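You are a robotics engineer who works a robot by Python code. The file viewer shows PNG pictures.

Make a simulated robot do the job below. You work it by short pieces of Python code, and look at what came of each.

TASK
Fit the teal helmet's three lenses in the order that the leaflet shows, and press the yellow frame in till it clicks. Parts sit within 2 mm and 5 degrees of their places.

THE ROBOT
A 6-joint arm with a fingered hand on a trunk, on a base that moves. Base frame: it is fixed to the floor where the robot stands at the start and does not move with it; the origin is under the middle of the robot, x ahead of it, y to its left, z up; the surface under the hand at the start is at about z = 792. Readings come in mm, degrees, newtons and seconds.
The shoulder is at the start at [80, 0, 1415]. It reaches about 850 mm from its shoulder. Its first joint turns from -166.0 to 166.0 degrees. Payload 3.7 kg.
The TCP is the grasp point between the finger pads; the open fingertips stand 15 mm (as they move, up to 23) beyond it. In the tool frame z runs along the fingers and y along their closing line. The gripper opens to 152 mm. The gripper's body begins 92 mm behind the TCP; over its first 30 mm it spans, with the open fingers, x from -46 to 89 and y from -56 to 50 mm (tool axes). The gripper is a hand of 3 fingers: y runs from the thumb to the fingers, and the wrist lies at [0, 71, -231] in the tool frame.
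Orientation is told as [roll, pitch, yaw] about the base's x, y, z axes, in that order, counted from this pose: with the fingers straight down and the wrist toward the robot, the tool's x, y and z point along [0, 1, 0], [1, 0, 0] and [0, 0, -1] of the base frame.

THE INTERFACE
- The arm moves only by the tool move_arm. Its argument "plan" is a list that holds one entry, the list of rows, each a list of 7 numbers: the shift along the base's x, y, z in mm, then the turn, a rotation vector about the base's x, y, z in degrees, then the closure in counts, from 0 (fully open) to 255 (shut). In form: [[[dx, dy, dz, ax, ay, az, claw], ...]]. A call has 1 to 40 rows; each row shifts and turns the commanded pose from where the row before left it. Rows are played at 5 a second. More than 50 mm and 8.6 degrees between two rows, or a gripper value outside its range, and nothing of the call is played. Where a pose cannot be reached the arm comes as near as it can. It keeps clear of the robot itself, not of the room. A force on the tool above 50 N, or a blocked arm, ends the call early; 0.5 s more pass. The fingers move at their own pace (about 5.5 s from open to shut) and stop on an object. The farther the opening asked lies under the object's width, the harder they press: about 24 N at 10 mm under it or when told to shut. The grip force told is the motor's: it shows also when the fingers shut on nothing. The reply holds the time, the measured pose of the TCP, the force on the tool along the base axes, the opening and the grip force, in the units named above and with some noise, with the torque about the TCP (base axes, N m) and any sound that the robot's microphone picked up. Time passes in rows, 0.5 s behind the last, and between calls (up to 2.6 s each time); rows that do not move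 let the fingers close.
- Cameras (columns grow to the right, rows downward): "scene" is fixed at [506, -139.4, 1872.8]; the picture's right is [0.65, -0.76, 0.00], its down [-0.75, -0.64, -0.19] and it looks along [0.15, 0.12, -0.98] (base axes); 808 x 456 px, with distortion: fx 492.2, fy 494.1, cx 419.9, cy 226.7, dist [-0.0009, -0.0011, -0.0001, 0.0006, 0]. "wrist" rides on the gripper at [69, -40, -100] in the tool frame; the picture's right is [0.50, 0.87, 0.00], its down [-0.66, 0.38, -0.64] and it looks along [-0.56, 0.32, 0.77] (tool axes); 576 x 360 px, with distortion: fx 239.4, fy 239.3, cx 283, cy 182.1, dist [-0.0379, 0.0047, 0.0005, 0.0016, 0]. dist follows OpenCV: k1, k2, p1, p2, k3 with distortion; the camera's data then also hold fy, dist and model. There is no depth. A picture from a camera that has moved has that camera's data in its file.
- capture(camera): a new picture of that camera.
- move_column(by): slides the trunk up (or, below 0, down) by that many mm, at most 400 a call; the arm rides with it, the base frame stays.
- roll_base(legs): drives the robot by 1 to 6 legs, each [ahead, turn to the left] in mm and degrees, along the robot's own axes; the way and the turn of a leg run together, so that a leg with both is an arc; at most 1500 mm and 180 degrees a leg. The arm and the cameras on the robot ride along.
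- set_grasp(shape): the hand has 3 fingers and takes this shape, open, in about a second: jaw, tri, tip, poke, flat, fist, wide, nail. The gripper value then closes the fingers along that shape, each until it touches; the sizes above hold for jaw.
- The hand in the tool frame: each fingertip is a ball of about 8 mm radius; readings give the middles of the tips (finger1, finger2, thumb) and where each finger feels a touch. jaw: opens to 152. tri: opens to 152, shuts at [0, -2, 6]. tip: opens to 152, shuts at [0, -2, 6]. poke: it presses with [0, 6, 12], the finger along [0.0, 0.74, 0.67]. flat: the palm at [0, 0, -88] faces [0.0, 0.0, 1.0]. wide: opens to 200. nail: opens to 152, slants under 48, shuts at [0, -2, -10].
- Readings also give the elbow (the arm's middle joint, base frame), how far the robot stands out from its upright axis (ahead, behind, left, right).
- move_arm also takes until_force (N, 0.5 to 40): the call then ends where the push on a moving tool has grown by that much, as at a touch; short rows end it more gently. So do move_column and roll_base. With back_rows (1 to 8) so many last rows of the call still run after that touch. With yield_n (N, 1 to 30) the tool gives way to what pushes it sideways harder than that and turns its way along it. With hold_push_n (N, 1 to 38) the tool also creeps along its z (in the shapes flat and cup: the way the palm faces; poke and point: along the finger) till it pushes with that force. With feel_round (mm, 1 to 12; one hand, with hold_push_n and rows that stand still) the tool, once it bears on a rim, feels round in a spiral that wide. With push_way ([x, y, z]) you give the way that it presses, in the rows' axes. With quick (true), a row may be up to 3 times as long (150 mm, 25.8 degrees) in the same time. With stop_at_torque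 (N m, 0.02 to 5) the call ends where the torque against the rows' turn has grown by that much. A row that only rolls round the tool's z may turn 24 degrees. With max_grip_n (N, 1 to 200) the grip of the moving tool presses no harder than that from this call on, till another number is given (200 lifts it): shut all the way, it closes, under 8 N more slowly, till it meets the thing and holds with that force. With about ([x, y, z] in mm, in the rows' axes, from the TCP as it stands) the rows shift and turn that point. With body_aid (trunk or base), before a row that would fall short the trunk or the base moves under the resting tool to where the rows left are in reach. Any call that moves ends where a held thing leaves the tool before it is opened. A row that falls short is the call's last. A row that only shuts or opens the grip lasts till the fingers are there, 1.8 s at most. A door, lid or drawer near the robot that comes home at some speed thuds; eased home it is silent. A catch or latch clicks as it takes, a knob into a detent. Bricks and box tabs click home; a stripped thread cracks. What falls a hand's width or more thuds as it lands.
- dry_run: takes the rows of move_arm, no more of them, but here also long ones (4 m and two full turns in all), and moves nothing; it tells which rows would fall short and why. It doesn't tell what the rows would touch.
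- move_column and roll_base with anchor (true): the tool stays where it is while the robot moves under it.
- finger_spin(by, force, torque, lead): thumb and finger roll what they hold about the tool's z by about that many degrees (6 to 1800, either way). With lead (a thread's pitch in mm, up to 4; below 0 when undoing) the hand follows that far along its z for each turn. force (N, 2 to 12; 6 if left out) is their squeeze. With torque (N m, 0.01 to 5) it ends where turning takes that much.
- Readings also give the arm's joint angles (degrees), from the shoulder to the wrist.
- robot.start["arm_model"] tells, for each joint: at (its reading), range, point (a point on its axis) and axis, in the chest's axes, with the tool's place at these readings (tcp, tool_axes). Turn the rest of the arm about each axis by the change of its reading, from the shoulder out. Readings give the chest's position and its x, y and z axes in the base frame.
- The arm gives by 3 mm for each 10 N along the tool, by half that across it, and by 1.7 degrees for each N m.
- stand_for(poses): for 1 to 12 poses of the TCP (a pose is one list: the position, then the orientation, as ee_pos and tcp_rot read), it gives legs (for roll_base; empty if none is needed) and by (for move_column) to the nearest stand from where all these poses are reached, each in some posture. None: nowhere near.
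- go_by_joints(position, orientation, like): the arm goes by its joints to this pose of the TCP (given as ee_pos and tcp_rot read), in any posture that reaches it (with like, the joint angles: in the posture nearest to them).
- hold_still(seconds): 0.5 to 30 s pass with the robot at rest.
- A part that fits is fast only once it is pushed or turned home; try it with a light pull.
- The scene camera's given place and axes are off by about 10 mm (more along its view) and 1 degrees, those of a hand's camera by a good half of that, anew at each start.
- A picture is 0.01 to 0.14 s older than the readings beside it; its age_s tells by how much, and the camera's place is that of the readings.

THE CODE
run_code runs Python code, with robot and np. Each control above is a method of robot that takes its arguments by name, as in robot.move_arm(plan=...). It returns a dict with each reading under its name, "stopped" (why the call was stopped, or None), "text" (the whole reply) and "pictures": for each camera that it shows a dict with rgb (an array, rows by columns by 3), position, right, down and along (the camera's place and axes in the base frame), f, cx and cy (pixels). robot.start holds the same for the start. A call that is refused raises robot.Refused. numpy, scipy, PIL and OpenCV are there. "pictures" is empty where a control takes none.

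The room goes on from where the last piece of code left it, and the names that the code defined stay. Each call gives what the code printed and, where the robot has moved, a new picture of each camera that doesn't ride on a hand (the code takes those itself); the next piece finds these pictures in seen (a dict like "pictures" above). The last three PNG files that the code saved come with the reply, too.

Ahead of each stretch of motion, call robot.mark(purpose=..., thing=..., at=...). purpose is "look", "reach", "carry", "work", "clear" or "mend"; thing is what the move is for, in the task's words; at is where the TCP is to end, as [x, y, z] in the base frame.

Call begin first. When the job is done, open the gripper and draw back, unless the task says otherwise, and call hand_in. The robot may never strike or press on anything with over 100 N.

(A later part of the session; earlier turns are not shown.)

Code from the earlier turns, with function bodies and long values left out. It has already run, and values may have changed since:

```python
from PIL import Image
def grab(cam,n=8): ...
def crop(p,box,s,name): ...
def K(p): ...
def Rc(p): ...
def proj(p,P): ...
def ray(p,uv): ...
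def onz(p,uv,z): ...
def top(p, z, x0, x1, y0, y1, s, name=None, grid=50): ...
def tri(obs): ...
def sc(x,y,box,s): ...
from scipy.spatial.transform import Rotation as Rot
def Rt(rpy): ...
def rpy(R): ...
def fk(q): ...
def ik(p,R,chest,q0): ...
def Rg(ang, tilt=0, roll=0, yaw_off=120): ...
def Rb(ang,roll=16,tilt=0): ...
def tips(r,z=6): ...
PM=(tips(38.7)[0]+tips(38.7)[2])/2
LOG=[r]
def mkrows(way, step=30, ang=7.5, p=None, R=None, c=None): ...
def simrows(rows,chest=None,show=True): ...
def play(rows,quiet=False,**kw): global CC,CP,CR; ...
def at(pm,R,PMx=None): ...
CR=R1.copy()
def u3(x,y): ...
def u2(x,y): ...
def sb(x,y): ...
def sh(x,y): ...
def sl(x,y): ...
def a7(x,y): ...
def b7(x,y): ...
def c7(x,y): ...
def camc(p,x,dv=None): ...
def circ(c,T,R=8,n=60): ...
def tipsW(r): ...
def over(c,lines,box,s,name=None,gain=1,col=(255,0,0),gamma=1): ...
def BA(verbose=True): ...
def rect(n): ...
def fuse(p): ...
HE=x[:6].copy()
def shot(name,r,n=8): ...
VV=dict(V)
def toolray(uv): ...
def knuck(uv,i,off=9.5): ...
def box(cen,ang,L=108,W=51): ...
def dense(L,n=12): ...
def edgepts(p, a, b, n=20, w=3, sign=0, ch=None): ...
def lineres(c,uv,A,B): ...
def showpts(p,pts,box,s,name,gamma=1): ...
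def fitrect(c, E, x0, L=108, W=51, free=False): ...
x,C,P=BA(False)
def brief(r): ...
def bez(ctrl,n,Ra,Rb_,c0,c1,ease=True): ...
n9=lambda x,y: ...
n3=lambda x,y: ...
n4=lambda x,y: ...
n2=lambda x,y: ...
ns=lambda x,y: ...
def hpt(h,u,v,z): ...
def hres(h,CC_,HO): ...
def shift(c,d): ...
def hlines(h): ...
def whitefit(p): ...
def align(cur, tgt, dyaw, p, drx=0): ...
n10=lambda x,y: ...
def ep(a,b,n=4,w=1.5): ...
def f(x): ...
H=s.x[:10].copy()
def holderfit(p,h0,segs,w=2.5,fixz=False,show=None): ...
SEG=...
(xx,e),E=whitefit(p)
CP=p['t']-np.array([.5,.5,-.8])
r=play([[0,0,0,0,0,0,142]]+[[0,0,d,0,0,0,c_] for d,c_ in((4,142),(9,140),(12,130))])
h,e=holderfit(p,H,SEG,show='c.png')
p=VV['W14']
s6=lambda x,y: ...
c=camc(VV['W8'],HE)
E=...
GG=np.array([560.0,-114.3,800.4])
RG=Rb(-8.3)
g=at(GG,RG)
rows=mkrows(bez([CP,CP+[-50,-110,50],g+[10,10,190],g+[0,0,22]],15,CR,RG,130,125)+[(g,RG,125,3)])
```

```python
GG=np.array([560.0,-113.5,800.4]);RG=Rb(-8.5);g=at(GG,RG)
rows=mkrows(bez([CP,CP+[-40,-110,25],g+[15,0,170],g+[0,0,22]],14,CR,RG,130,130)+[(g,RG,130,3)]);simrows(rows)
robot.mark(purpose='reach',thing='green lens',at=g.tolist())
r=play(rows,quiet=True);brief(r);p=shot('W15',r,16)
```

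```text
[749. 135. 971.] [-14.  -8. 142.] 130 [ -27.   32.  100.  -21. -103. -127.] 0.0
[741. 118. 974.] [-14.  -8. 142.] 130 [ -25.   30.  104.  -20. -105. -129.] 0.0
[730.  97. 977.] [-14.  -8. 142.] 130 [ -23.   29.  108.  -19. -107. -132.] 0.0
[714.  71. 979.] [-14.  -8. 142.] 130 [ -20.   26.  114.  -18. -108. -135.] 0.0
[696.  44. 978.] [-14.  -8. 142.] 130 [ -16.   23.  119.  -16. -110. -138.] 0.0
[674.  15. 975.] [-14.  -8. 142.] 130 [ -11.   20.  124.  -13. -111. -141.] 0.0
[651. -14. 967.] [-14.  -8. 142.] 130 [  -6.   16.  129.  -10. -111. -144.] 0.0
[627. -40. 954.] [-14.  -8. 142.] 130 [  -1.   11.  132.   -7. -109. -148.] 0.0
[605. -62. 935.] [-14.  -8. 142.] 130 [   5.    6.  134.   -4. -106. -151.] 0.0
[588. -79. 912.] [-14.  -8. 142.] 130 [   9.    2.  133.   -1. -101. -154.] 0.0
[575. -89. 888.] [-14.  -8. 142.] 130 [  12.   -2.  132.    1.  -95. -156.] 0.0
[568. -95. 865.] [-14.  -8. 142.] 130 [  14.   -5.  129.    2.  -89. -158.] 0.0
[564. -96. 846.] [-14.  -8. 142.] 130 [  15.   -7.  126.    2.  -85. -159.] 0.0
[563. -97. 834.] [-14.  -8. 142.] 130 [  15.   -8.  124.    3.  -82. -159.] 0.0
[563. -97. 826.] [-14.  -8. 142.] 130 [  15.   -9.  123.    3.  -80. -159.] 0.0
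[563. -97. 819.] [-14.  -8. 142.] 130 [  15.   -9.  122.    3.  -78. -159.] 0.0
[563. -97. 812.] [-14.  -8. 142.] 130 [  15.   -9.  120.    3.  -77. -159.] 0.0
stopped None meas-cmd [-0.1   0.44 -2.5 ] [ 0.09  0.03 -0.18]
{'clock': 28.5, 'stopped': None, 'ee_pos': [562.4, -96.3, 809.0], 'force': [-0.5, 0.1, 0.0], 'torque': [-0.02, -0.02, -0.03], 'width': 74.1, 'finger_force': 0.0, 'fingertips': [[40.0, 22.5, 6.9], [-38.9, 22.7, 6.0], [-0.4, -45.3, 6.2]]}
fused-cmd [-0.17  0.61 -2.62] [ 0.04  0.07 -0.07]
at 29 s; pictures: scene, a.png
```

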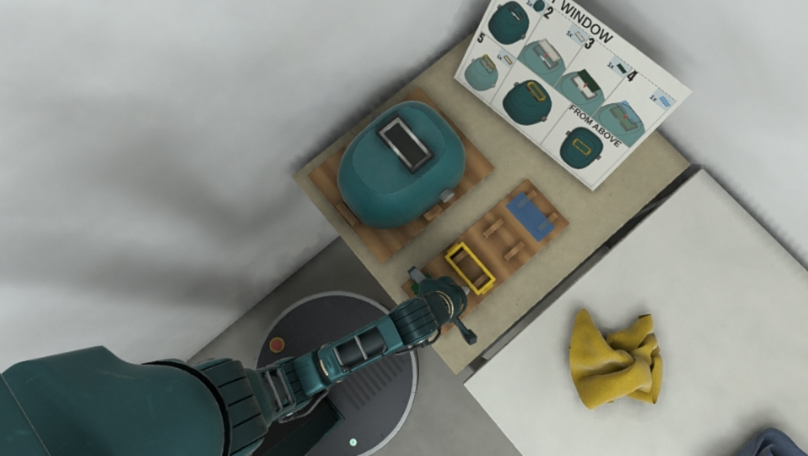

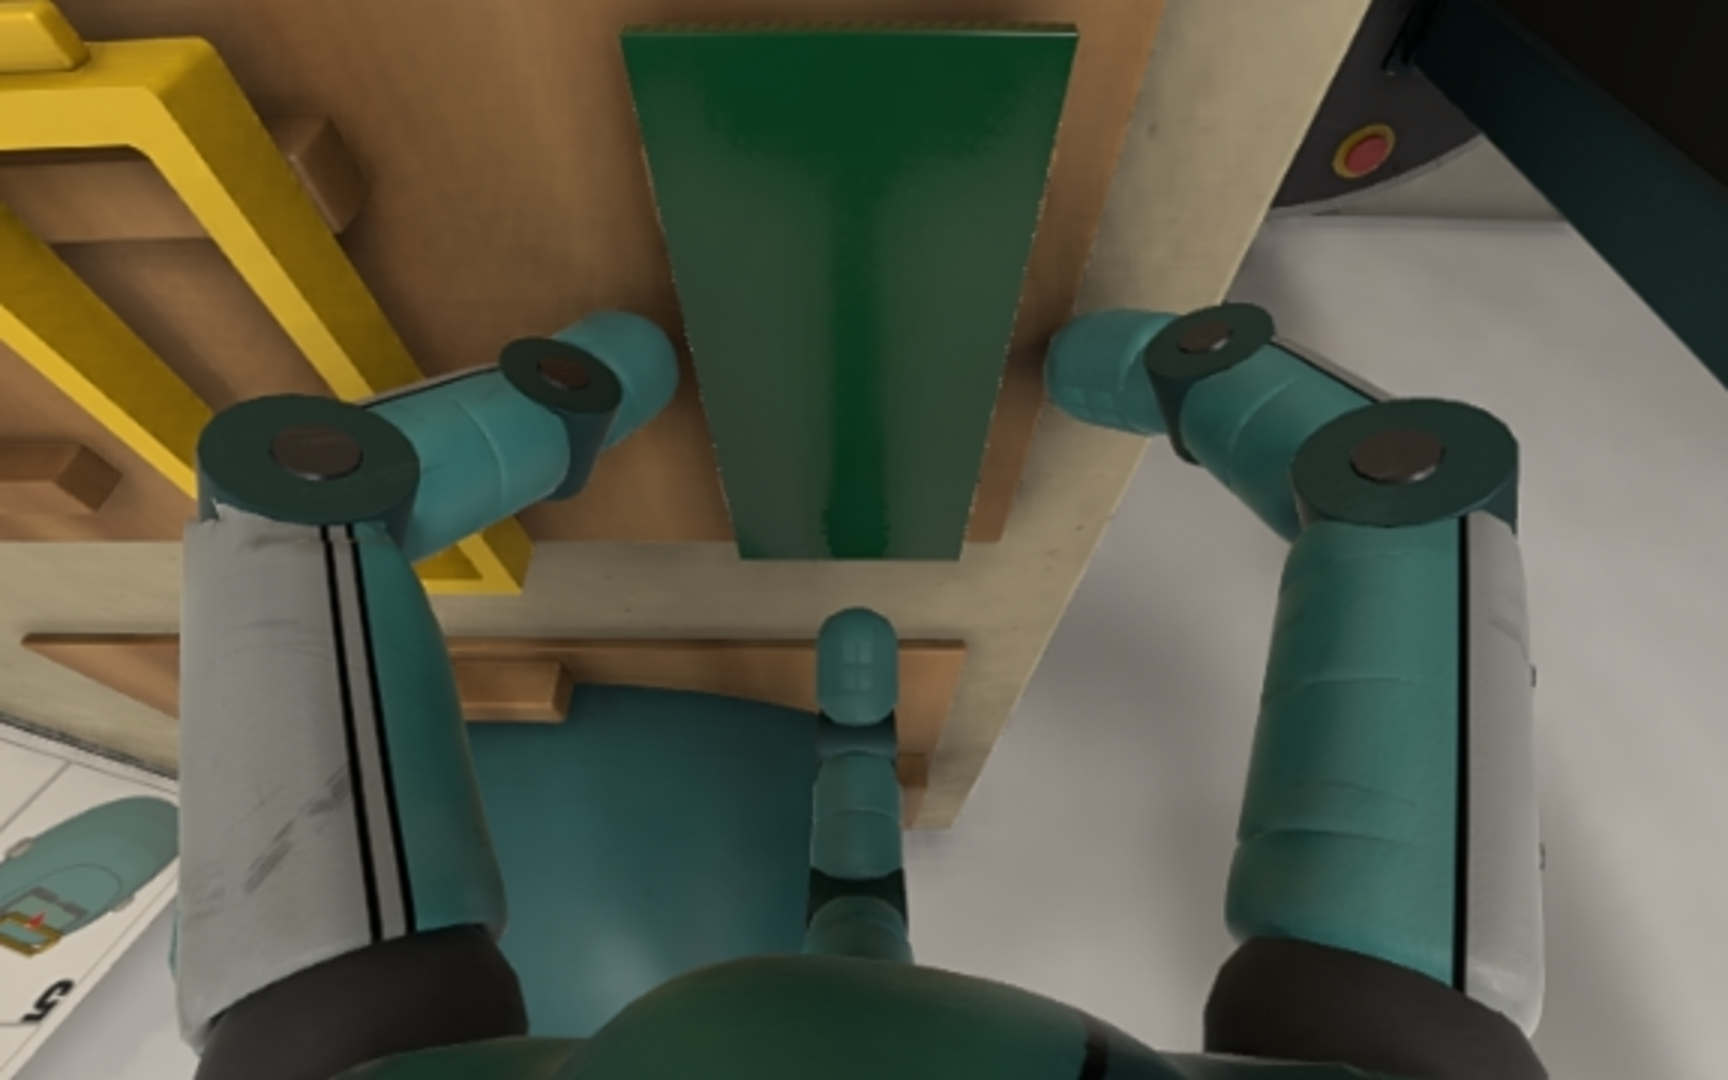

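```python
def rcor(x,L=108,W=51):
    x=np.r_[x,0,0][:6];M=Rot.from_euler('ZXY',x[3:6],degrees=True).as_matrix()
    return lambda u,v,z=0:x[:3]+M@[u*W/2,v*L/2,z]
def partfit(p,x0,L=108,W=51,w=4,free=2,show='b.png',gam=1/2.2,sides='FNLR'):
    c=camc(p,HE);x=np.r_[x0,0,0][:6];g=dict(p);g['rgb']=255*(p['rgb']/255)**gam
    for it in range(3):
        q=rcor(x,L,W);E={}
        def run(f,ts): 
            o=[]
            for t in ts:
                a=proj(c,[f(t),f(t+.02)]);o.append(edgepts(g,a[0],a[1],1,w if it==0 else 1.3)[0])
            return np.array(o)
        ts=np.r_[np.linspace(-.95,-.25,16),np.linspace(.45,.95,8)]
        E['F']=run(lambda t:q(1,t),ts);E['N']=run(lambda t:q(-1,t),ts)
        E['L']=run(lambda t:q(t,1),np.r_[np.linspace(-.9,-.5,6),np.linspace(.5,.9,6)]);E['R']=run(lambda t:q(t,-1),np.linspace(-.85,.85,14))
        E={k:E[k] for k in (sides if it else sides.replace('R',''))}
        x,e=fitrect(c,E,x[:4],L,W,free=free if it else 0)
    if show: showpts(p,list(E.values()),(180,0,400,200),6,show,gamma=.6)
    return x,e
def rel(p,x):
    # part's top centre from the pinch point: far, left, up
    a=np.radians(x[3]);d=x[:3]-(p['t']+p['R']@PM);ax=p['R']@(tips(1)[2]-tips(1)[0])
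    return np.array([d@[np.cos(a),np.sin(a),0],d@[-np.sin(a),np.cos(a),0],d[2],x[3]-np.degrees(np.arctan2(ax[1],ax[0]))])
xw,e=partfit(VV['W5'],[748,-141.5,801.2,-9],show=None);print('white',xw,e,rel(VV['W5'],xw))
xg,e=partfit(p,[561,-113.5,799,-8.5]);print('green',xg,e,rel(p,xg))
```

```text
white [ 747.68 -143.01  801.76   -9.01    0.34   -1.17] 0.11 [ 0.53 -2.38  1.94 -0.13]
green [ 561.26 -113.24  799.07   -8.66   -0.04   -0.14] 0.32 [ 1.51 -0.14  1.3  -0.09]
at 29 s; pictures: b.png
```

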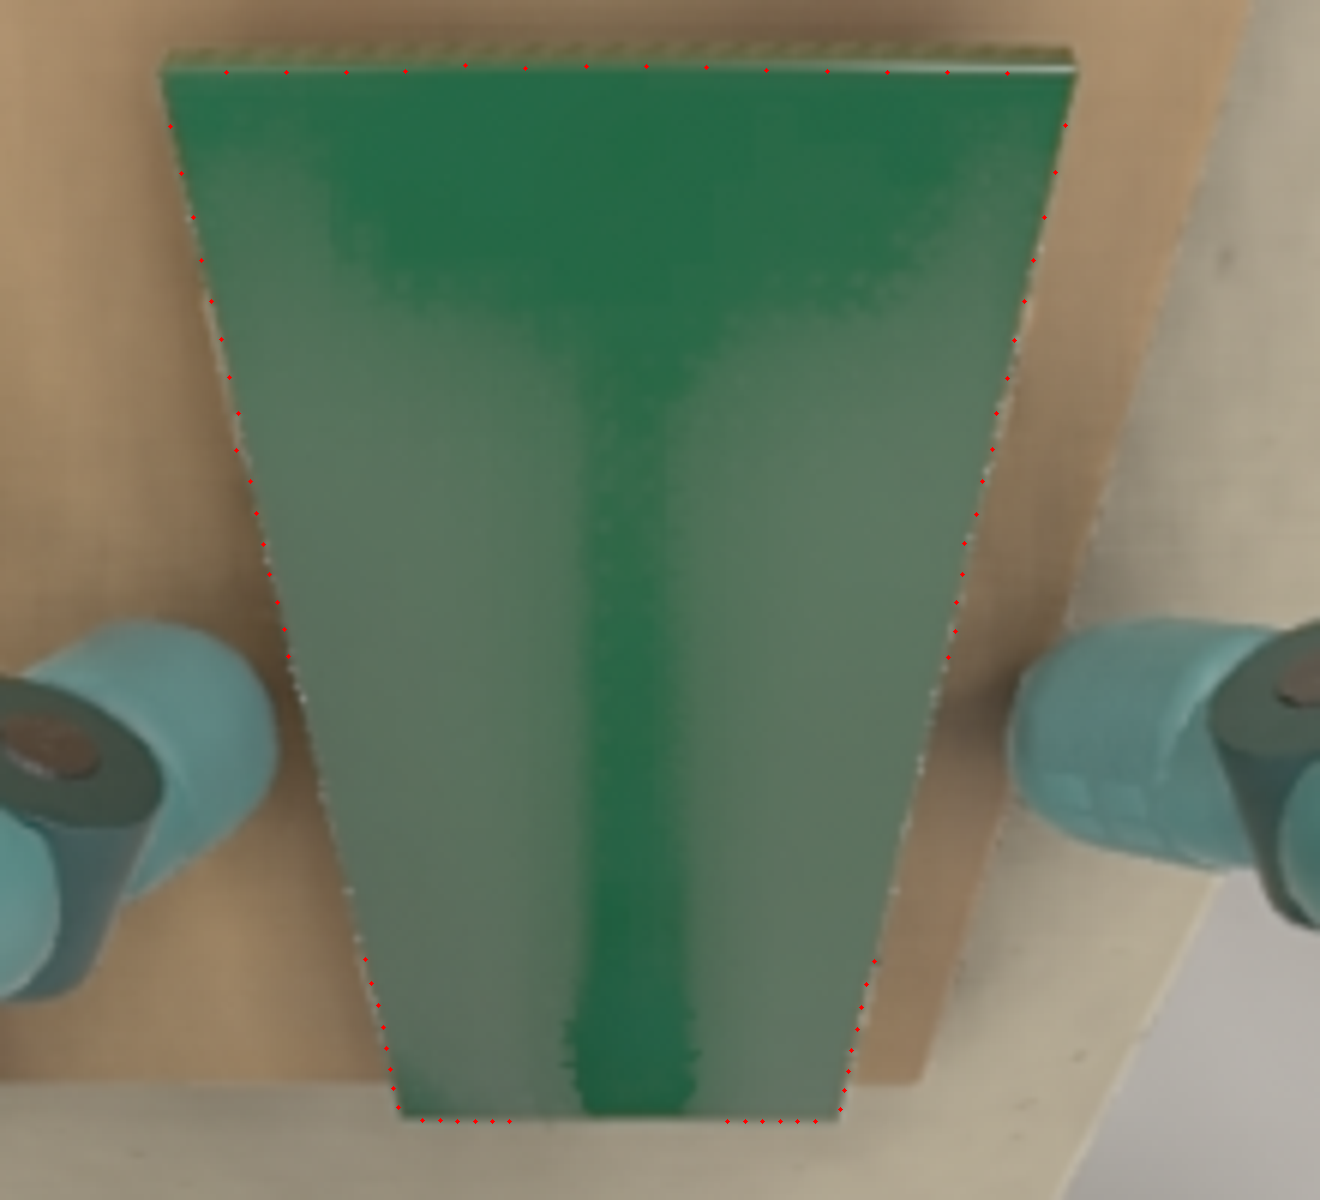

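```python
robot.mark(purpose='reach',thing='green lens',at=(CP+[1.2,-.3,0]).tolist())
r=play([[1.2,-.3,0,0,0,0,140],[0,0,0,0,0,0,169],[0,0,0,0,0,0,169]],quiet=True);brief(r)
p=shot('W16',r);x2,e=partfit(p,xg[:4],show=None);print(x2,e,rel(p,x2))
if r['touch'][0] is not None and r['touch'][2] is not None and abs(rel(p,x2)[2]-1.5)<1.5:
    robot.mark(purpose='carry',thing='green lens',at=(CP+[0,0,40]).tolist())
    r=play([[0,0,d,0,0,0,169] for d in (4,8,13,15)],quiet=True);brief(r)
    p=shot('W17',r);x2,e=partfit(p,np.r_[p['t']+p['R']@PM+[0,1,1.5],-8.6]);print(x2,e,rel(p,x2))
```

```text
stopped None meas-cmd [ 1.1   1.14 -1.9 ] [ 0.03 -0.05 -0.18]
{'clock': 30.4, 'stopped': None, 'ee_pos': [564.8, -95.9, 809.6], 'force': [0.3, 0.5, -0.5], 'mean force': [0.11, 0.06, 0.06], 'torque': [0.02, -0.02, 0.02], 'width': 52.3, 'finger_force': 5.1, 'fingertips': [[30.6, 17.8, 6.1], [-16.8, 10.4, 1.6], [-0.1, -36.7, 5.8]], 'touch': [[27.9, 13.1, 6.7], None, [3.7, -31.1, 5.5]]}
fused-cmd [ 0.26  1.03 -1.39] [-0.   -0.04 -0.08]
[ 561.14 -111.78  802.26   -8.47    0.61   -0.29] 0.29 [-0.45  0.93  3.25  0.11]
at 30 s; pictures: scene, a.png
```

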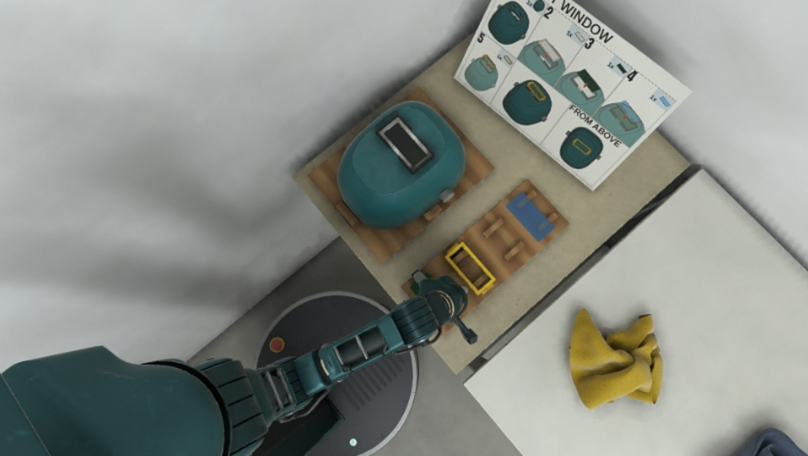

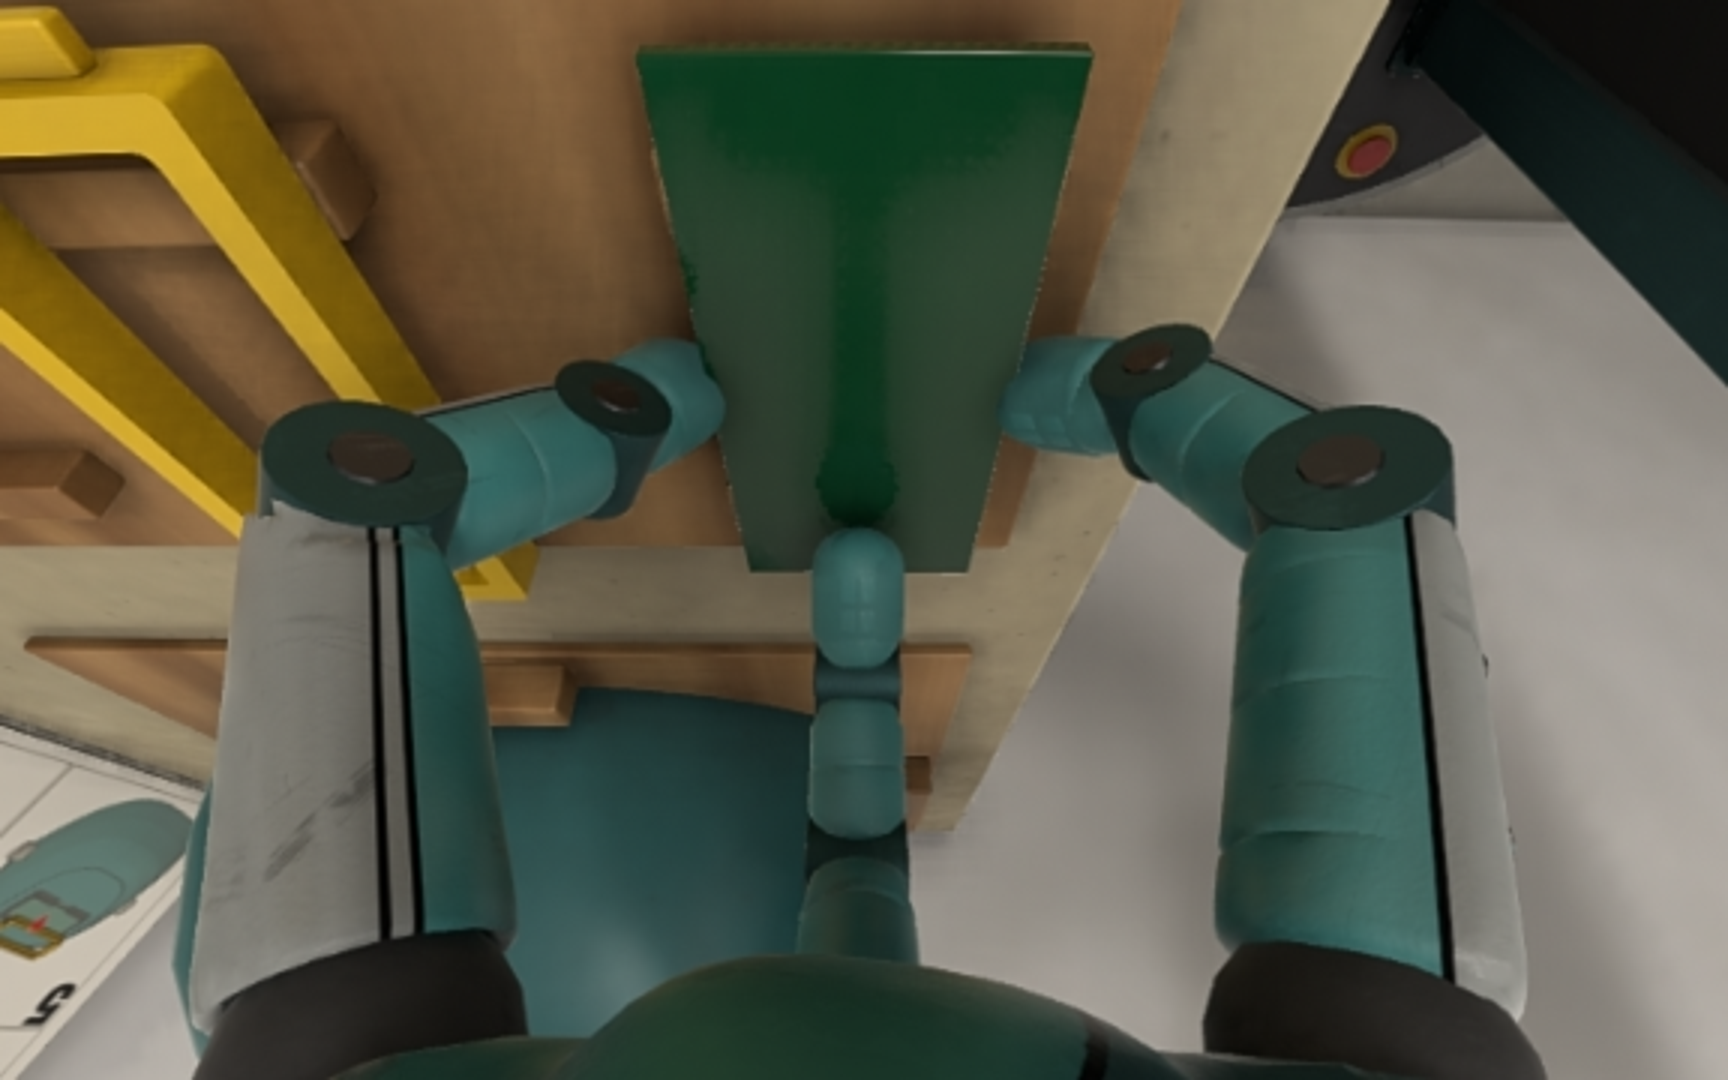

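```python
robot.mark(purpose='carry',thing='green lens',at=(CP+[0,0,30]).tolist())
r=play([[0,0,d,0,0,0,169] for d in (3,7,10,10)],quiet=True);brief(r)
p=shot('W17',r,16);x2,e=partfit(p,np.r_[p['t']+p['R']@PM+[0,1,2.5],-8.6]);print(x2,e,rel(p,x2))
```

```text
stopped stopped in row 4: the held thing left the tool; the commanded pose is now the measured one meas-cmd [-0.5   0.84 -0.9 ] [-0.05  0.01 -0.06]
{'clock': 31.6, 'stopped': 'stopped in row 4: the held thing left the tool; the commanded pose is now the measured one', 'ee_pos': [563.2, -96.2, 840.6], 'force': [0.3, 0.0, -0.4], 'torque': [0.02, -0.02, -0.03], 'width': 50.8, 'finger_force': 0.0, 'fingertips': [[28.7, 16.9, 6.7], [-28.0, 16.2, 5.9], [0.0, -32.6, 5.8]]}
fused-cmd [-0.27  0.41 -0.8 ] [-0.12 -0.01 -0.07]
[ 562.2  -102.77  827.58   -9.95    0.89   -1.36] 0.68 [-0.57 10.7  -2.06 -1.38]
at 32 s; pictures: scene, a.png, b.png
```

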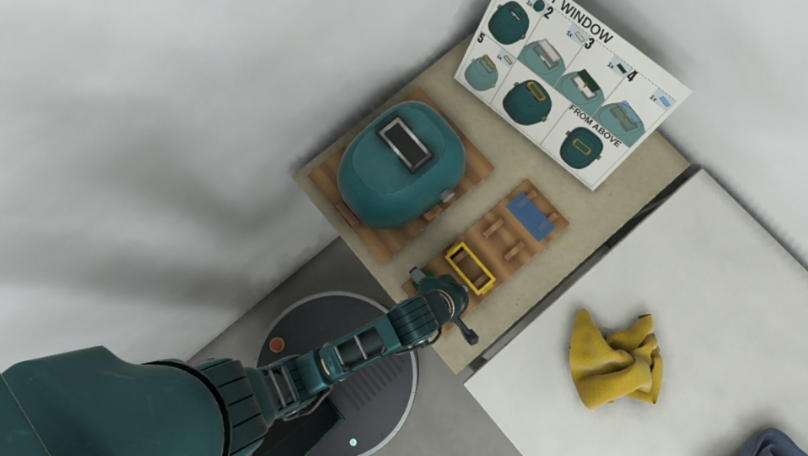

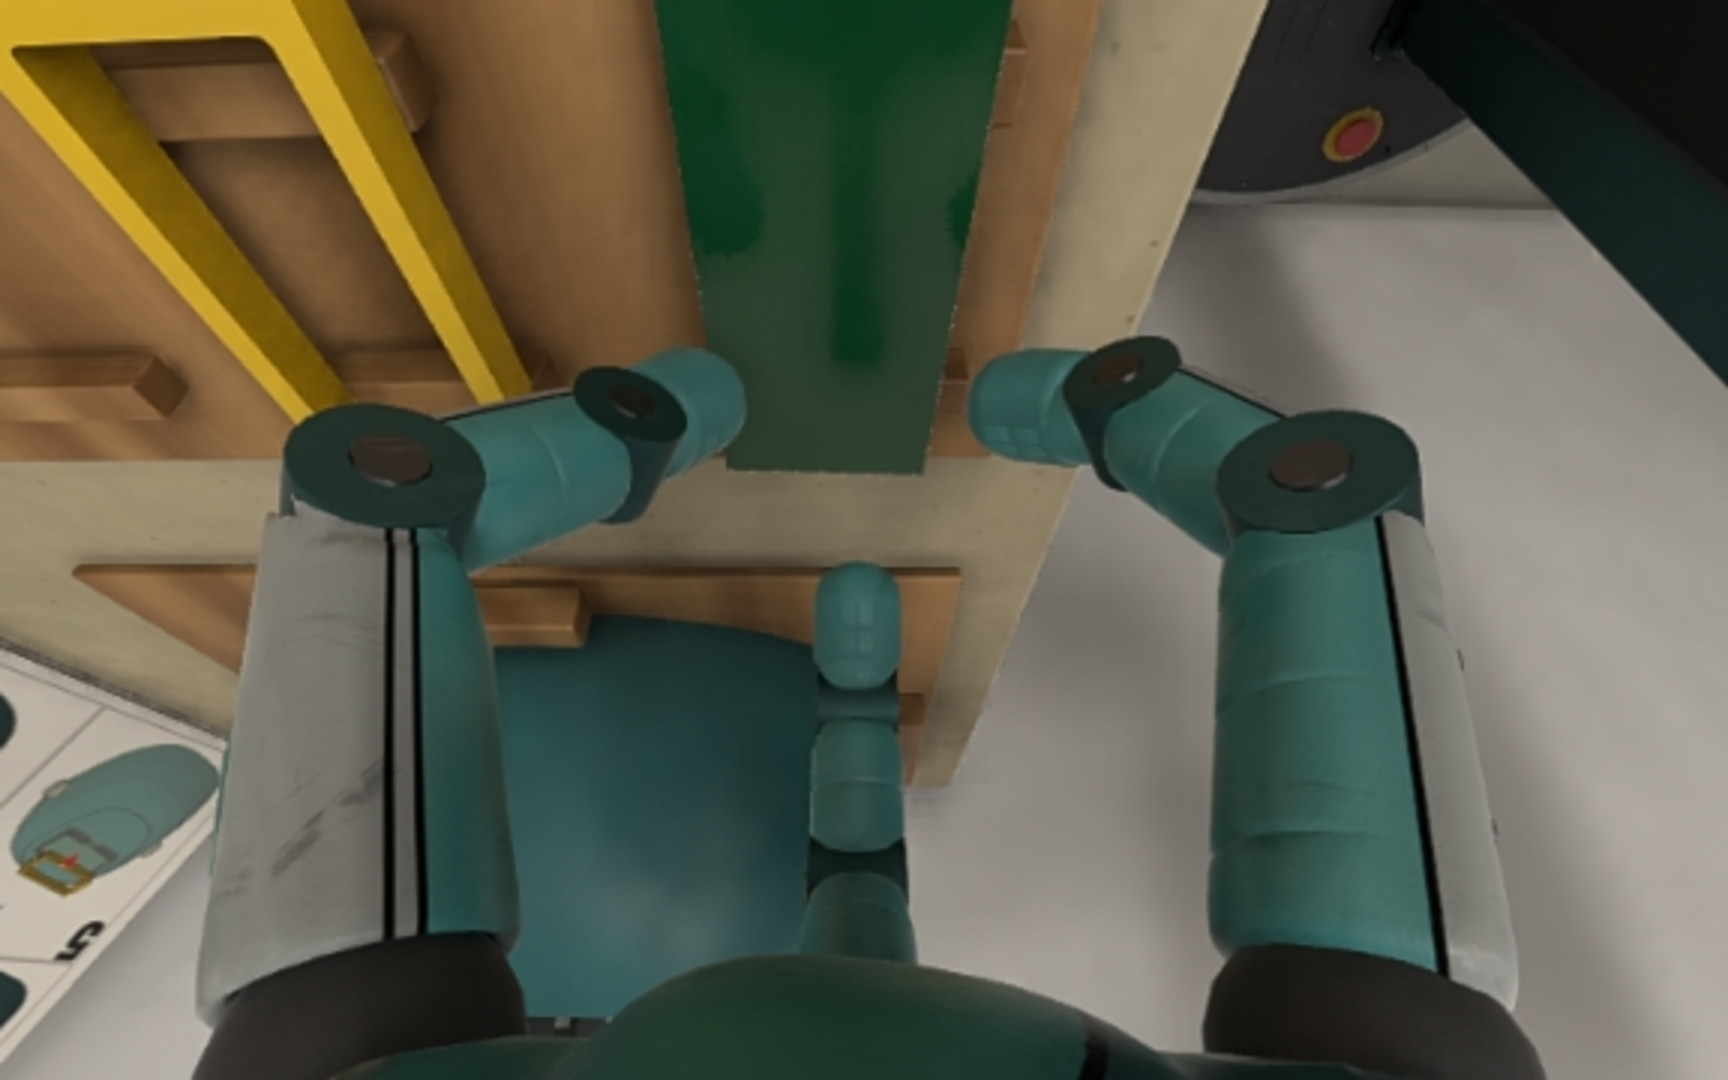

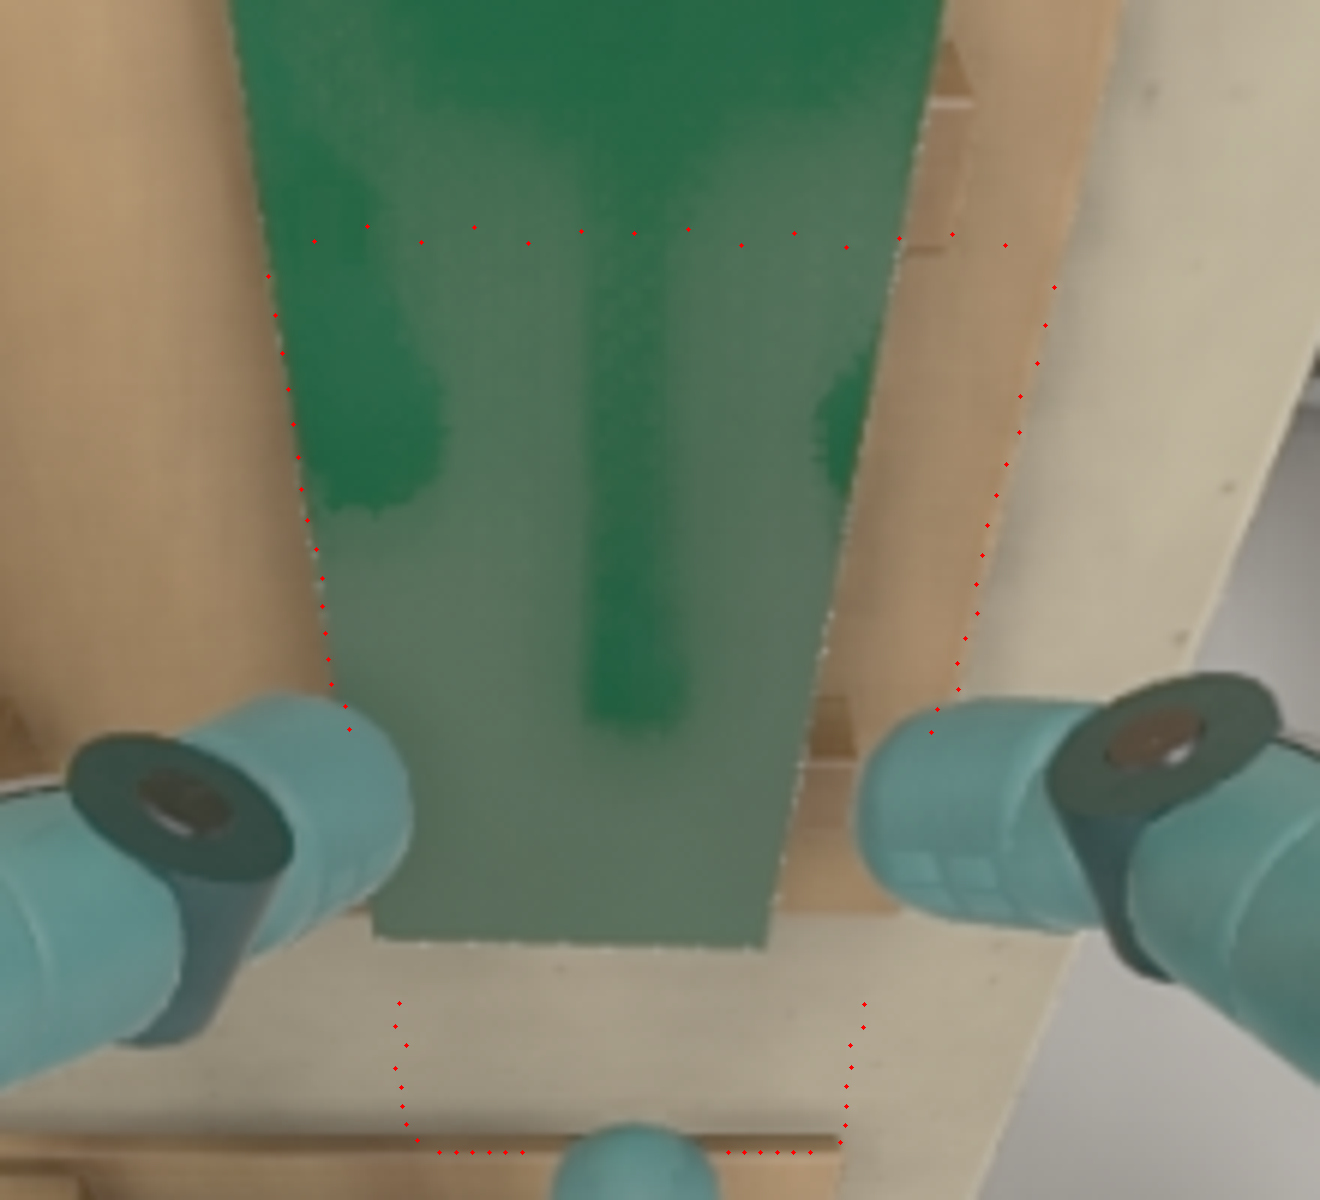

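```python
print(LOG[-1]['text'])
p=VV['W17'];c=camc(p,HE);g_=dict(p);g_['rgb']=255*(p['rgb']/255)**(1/2.2)
E={'F':edgepts(g_,s6(232,20),s6(333,680)),'N':edgepts(g_,s6(940,20),s6(772,920)),'L':edgepts(g_,s6(390,938),s6(750,948))}
xg2,e=fitrect(c,E,[567,-113,799,-10]);print(xg2,e,fitrect(c,E,[567,-113,799,-10],free=2))
for v in('W15','W16'):
    p=VV[v];c=camc(p,HE);g_=dict(p);g_['rgb']=255*(p['rgb']/255)**(1/2.2)
    if v=='W15': E={'F':edgepts(g_,u3(626,60),u3(738,550),40),'N':edgepts(g_,u3(1073,60),u3(961,550),40),'L':edgepts(g_,u3(750,560),u3(950,560),w=2),'R':edgepts(g_,u3(640,36),u3(1060,36),w=1.5)}
    else: E={'F':np.r_[edgepts(g_,u3(642,75),u3(696,320)),edgepts(g_,u3(728,480),u3(747,565),10)],'N':np.r_[edgepts(g_,u3(1088,75),u3(1029,320)),edgepts(g_,u3(990,480),u3(969,565),10)],'L':np.r_[edgepts(g_,u3(757,572),u3(805,572),8,w=2),edgepts(g_,u3(912,572),u3(960,573),8,w=2)],'R':edgepts(g_,u3(655,54),u3(1075,55),w=1.5)}
    x_,e=fitrect(c,E,[561,-113,799,-8.5],free=2);print(v,x_,e,rel(p,x_))
ims=[over(VV[v],[],(200,100,380,170),8,gamma=.6) for v in('W7','W8','W16')]
Image.fromarray(np.vstack(ims)).save('a.png')
```

```text
clock: 31.6
ee_pos: [563.2, -96.2, 840.6]
tcp_rot: [-13.9, -7.9, 142.4]
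force: [0.3, 0.0, -0.4]
torque: [0.02, -0.02, -0.03]
width: 50.8
finger_force: 0.0
shape: jaw
fingertips: [[28.7, 16.9, 6.7], [-28.0, 16.2, 5.9], [0.0, -32.6, 5.8]]
joint angles: [14.6, -7.7, 0.0, 125.3, 2.3, -83.3, -158.7]
elbow: [269.2, -19.4, 984.2]
joints allow a turn about the tool's z of: [60.0, -10.0]
trunk travel left (down, up): [-685.0, 155.0]
robot x, y, heading: [199.3, -14.3, -8.0]
stands out: [441.0, 268.0, 304.0, 304.0]
chest position: [200.6, -13.5, 1324.0]
chest axes: [[0.9903, -0.1392, 0.0], [0.1392, 0.9903, 0.0], [0.0, 0.0, 1.0]]
stopped in row 4: the held thing left the tool; the commanded pose is now the measured one
[ 567.46 -111.05  801.27  -10.95    0.      0.  ] 0.19 (array([ 567.52, -110.5 ,  801.13,  -10.96,   -0.33,   -0.5 ]), 0.18)
W15 [ 561.32 -113.28  799.1    -8.76   -0.07   -0.21] 0.35 [ 1.57 -0.17  1.33 -0.19]
W16 [ 561.25 -111.47  802.16   -8.53    0.48    0.02] 0.32 [-0.38  1.25  3.15  0.06]
at 32 s; pictures: a.png
```

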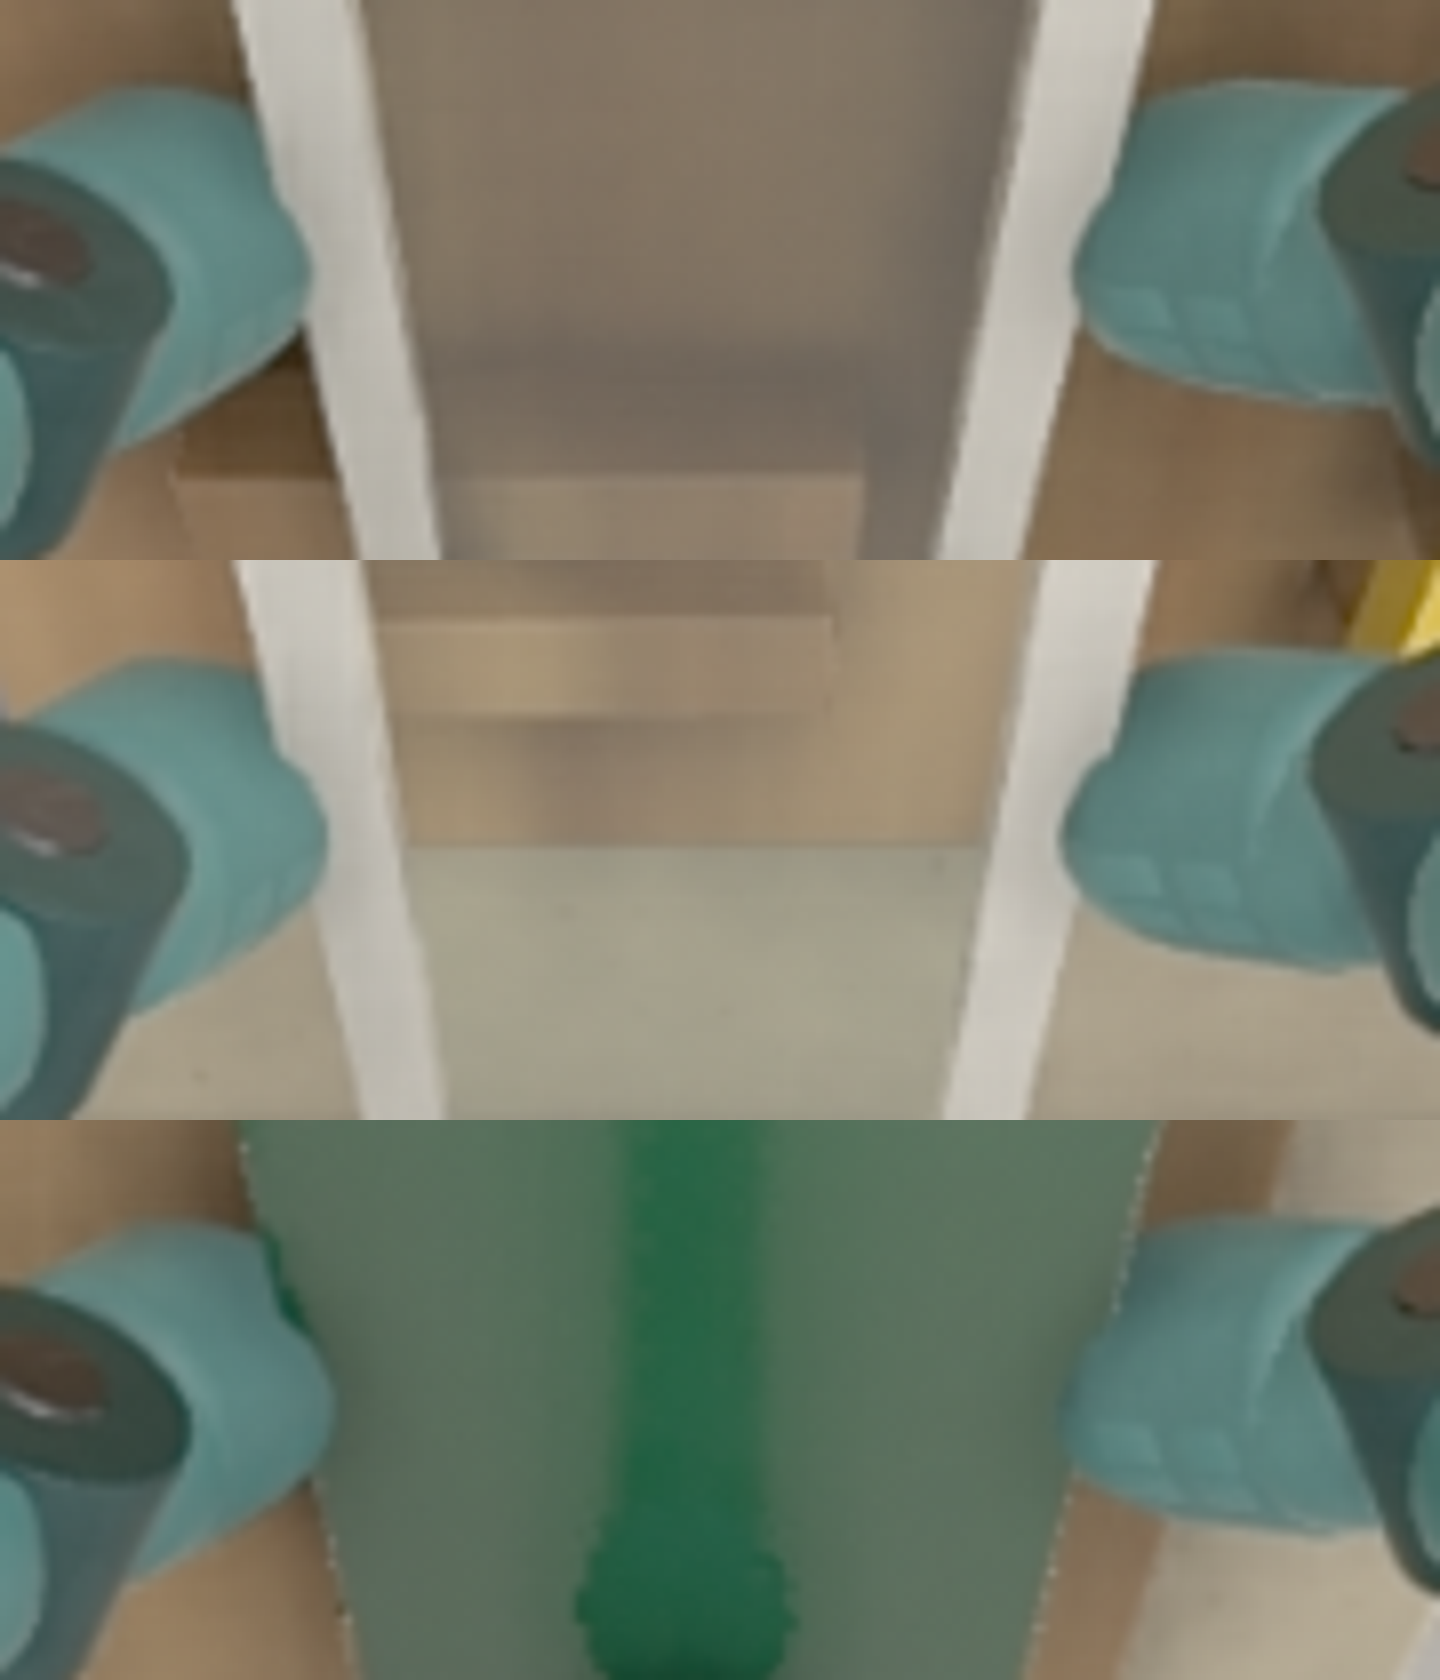

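```python
p=VV['W17'];CP=p['t'].copy();CR=p['R'].copy()
GG=np.array([567.4,-110.9,800.2]);RG=Rb(-10.95);g=at(GG,RG)
robot.mark(purpose='mend',thing='green lens',at=g.tolist())
CC=130
r=play(mkrows([(g+[0,0,20],RG,130,4),(g+[0,0,4],RG,130,3),(g,RG,130,2)]),quiet=True);brief(r)
p=shot('W18',r,16);x2,e=partfit(p,np.r_[p['t']+p['R']@PM+[0,0,1.],-10.95]);print(x2,e,rel(p,x2))
```

```text
stopped None meas-cmd [-1.02  0.46  0.4 ] [-0.05  0.01  0.19]
{'clock': 33.8, 'stopped': None, 'ee_pos': [569.6, -93.8, 811.7], 'force': [-0.2, 1.0, 0.5], 'torque': [0.0, 0.03, -0.02], 'width': 74.0, 'finger_force': 0.0, 'fingertips': [[38.7, 22.8, 5.6], [-38.9, 23.1, 5.4], [0.6, -45.2, 5.5]]}
fused-cmd [-0.81 -0.03 -0.1 ] [-0.01  0.01  0.23]
[ 566.56 -111.21  800.59  -10.98   -0.03   -0.16] 0.41 [-0.04 -0.28  0.49 -0.26]
at 34 s; pictures: scene, a.png, b.png
```

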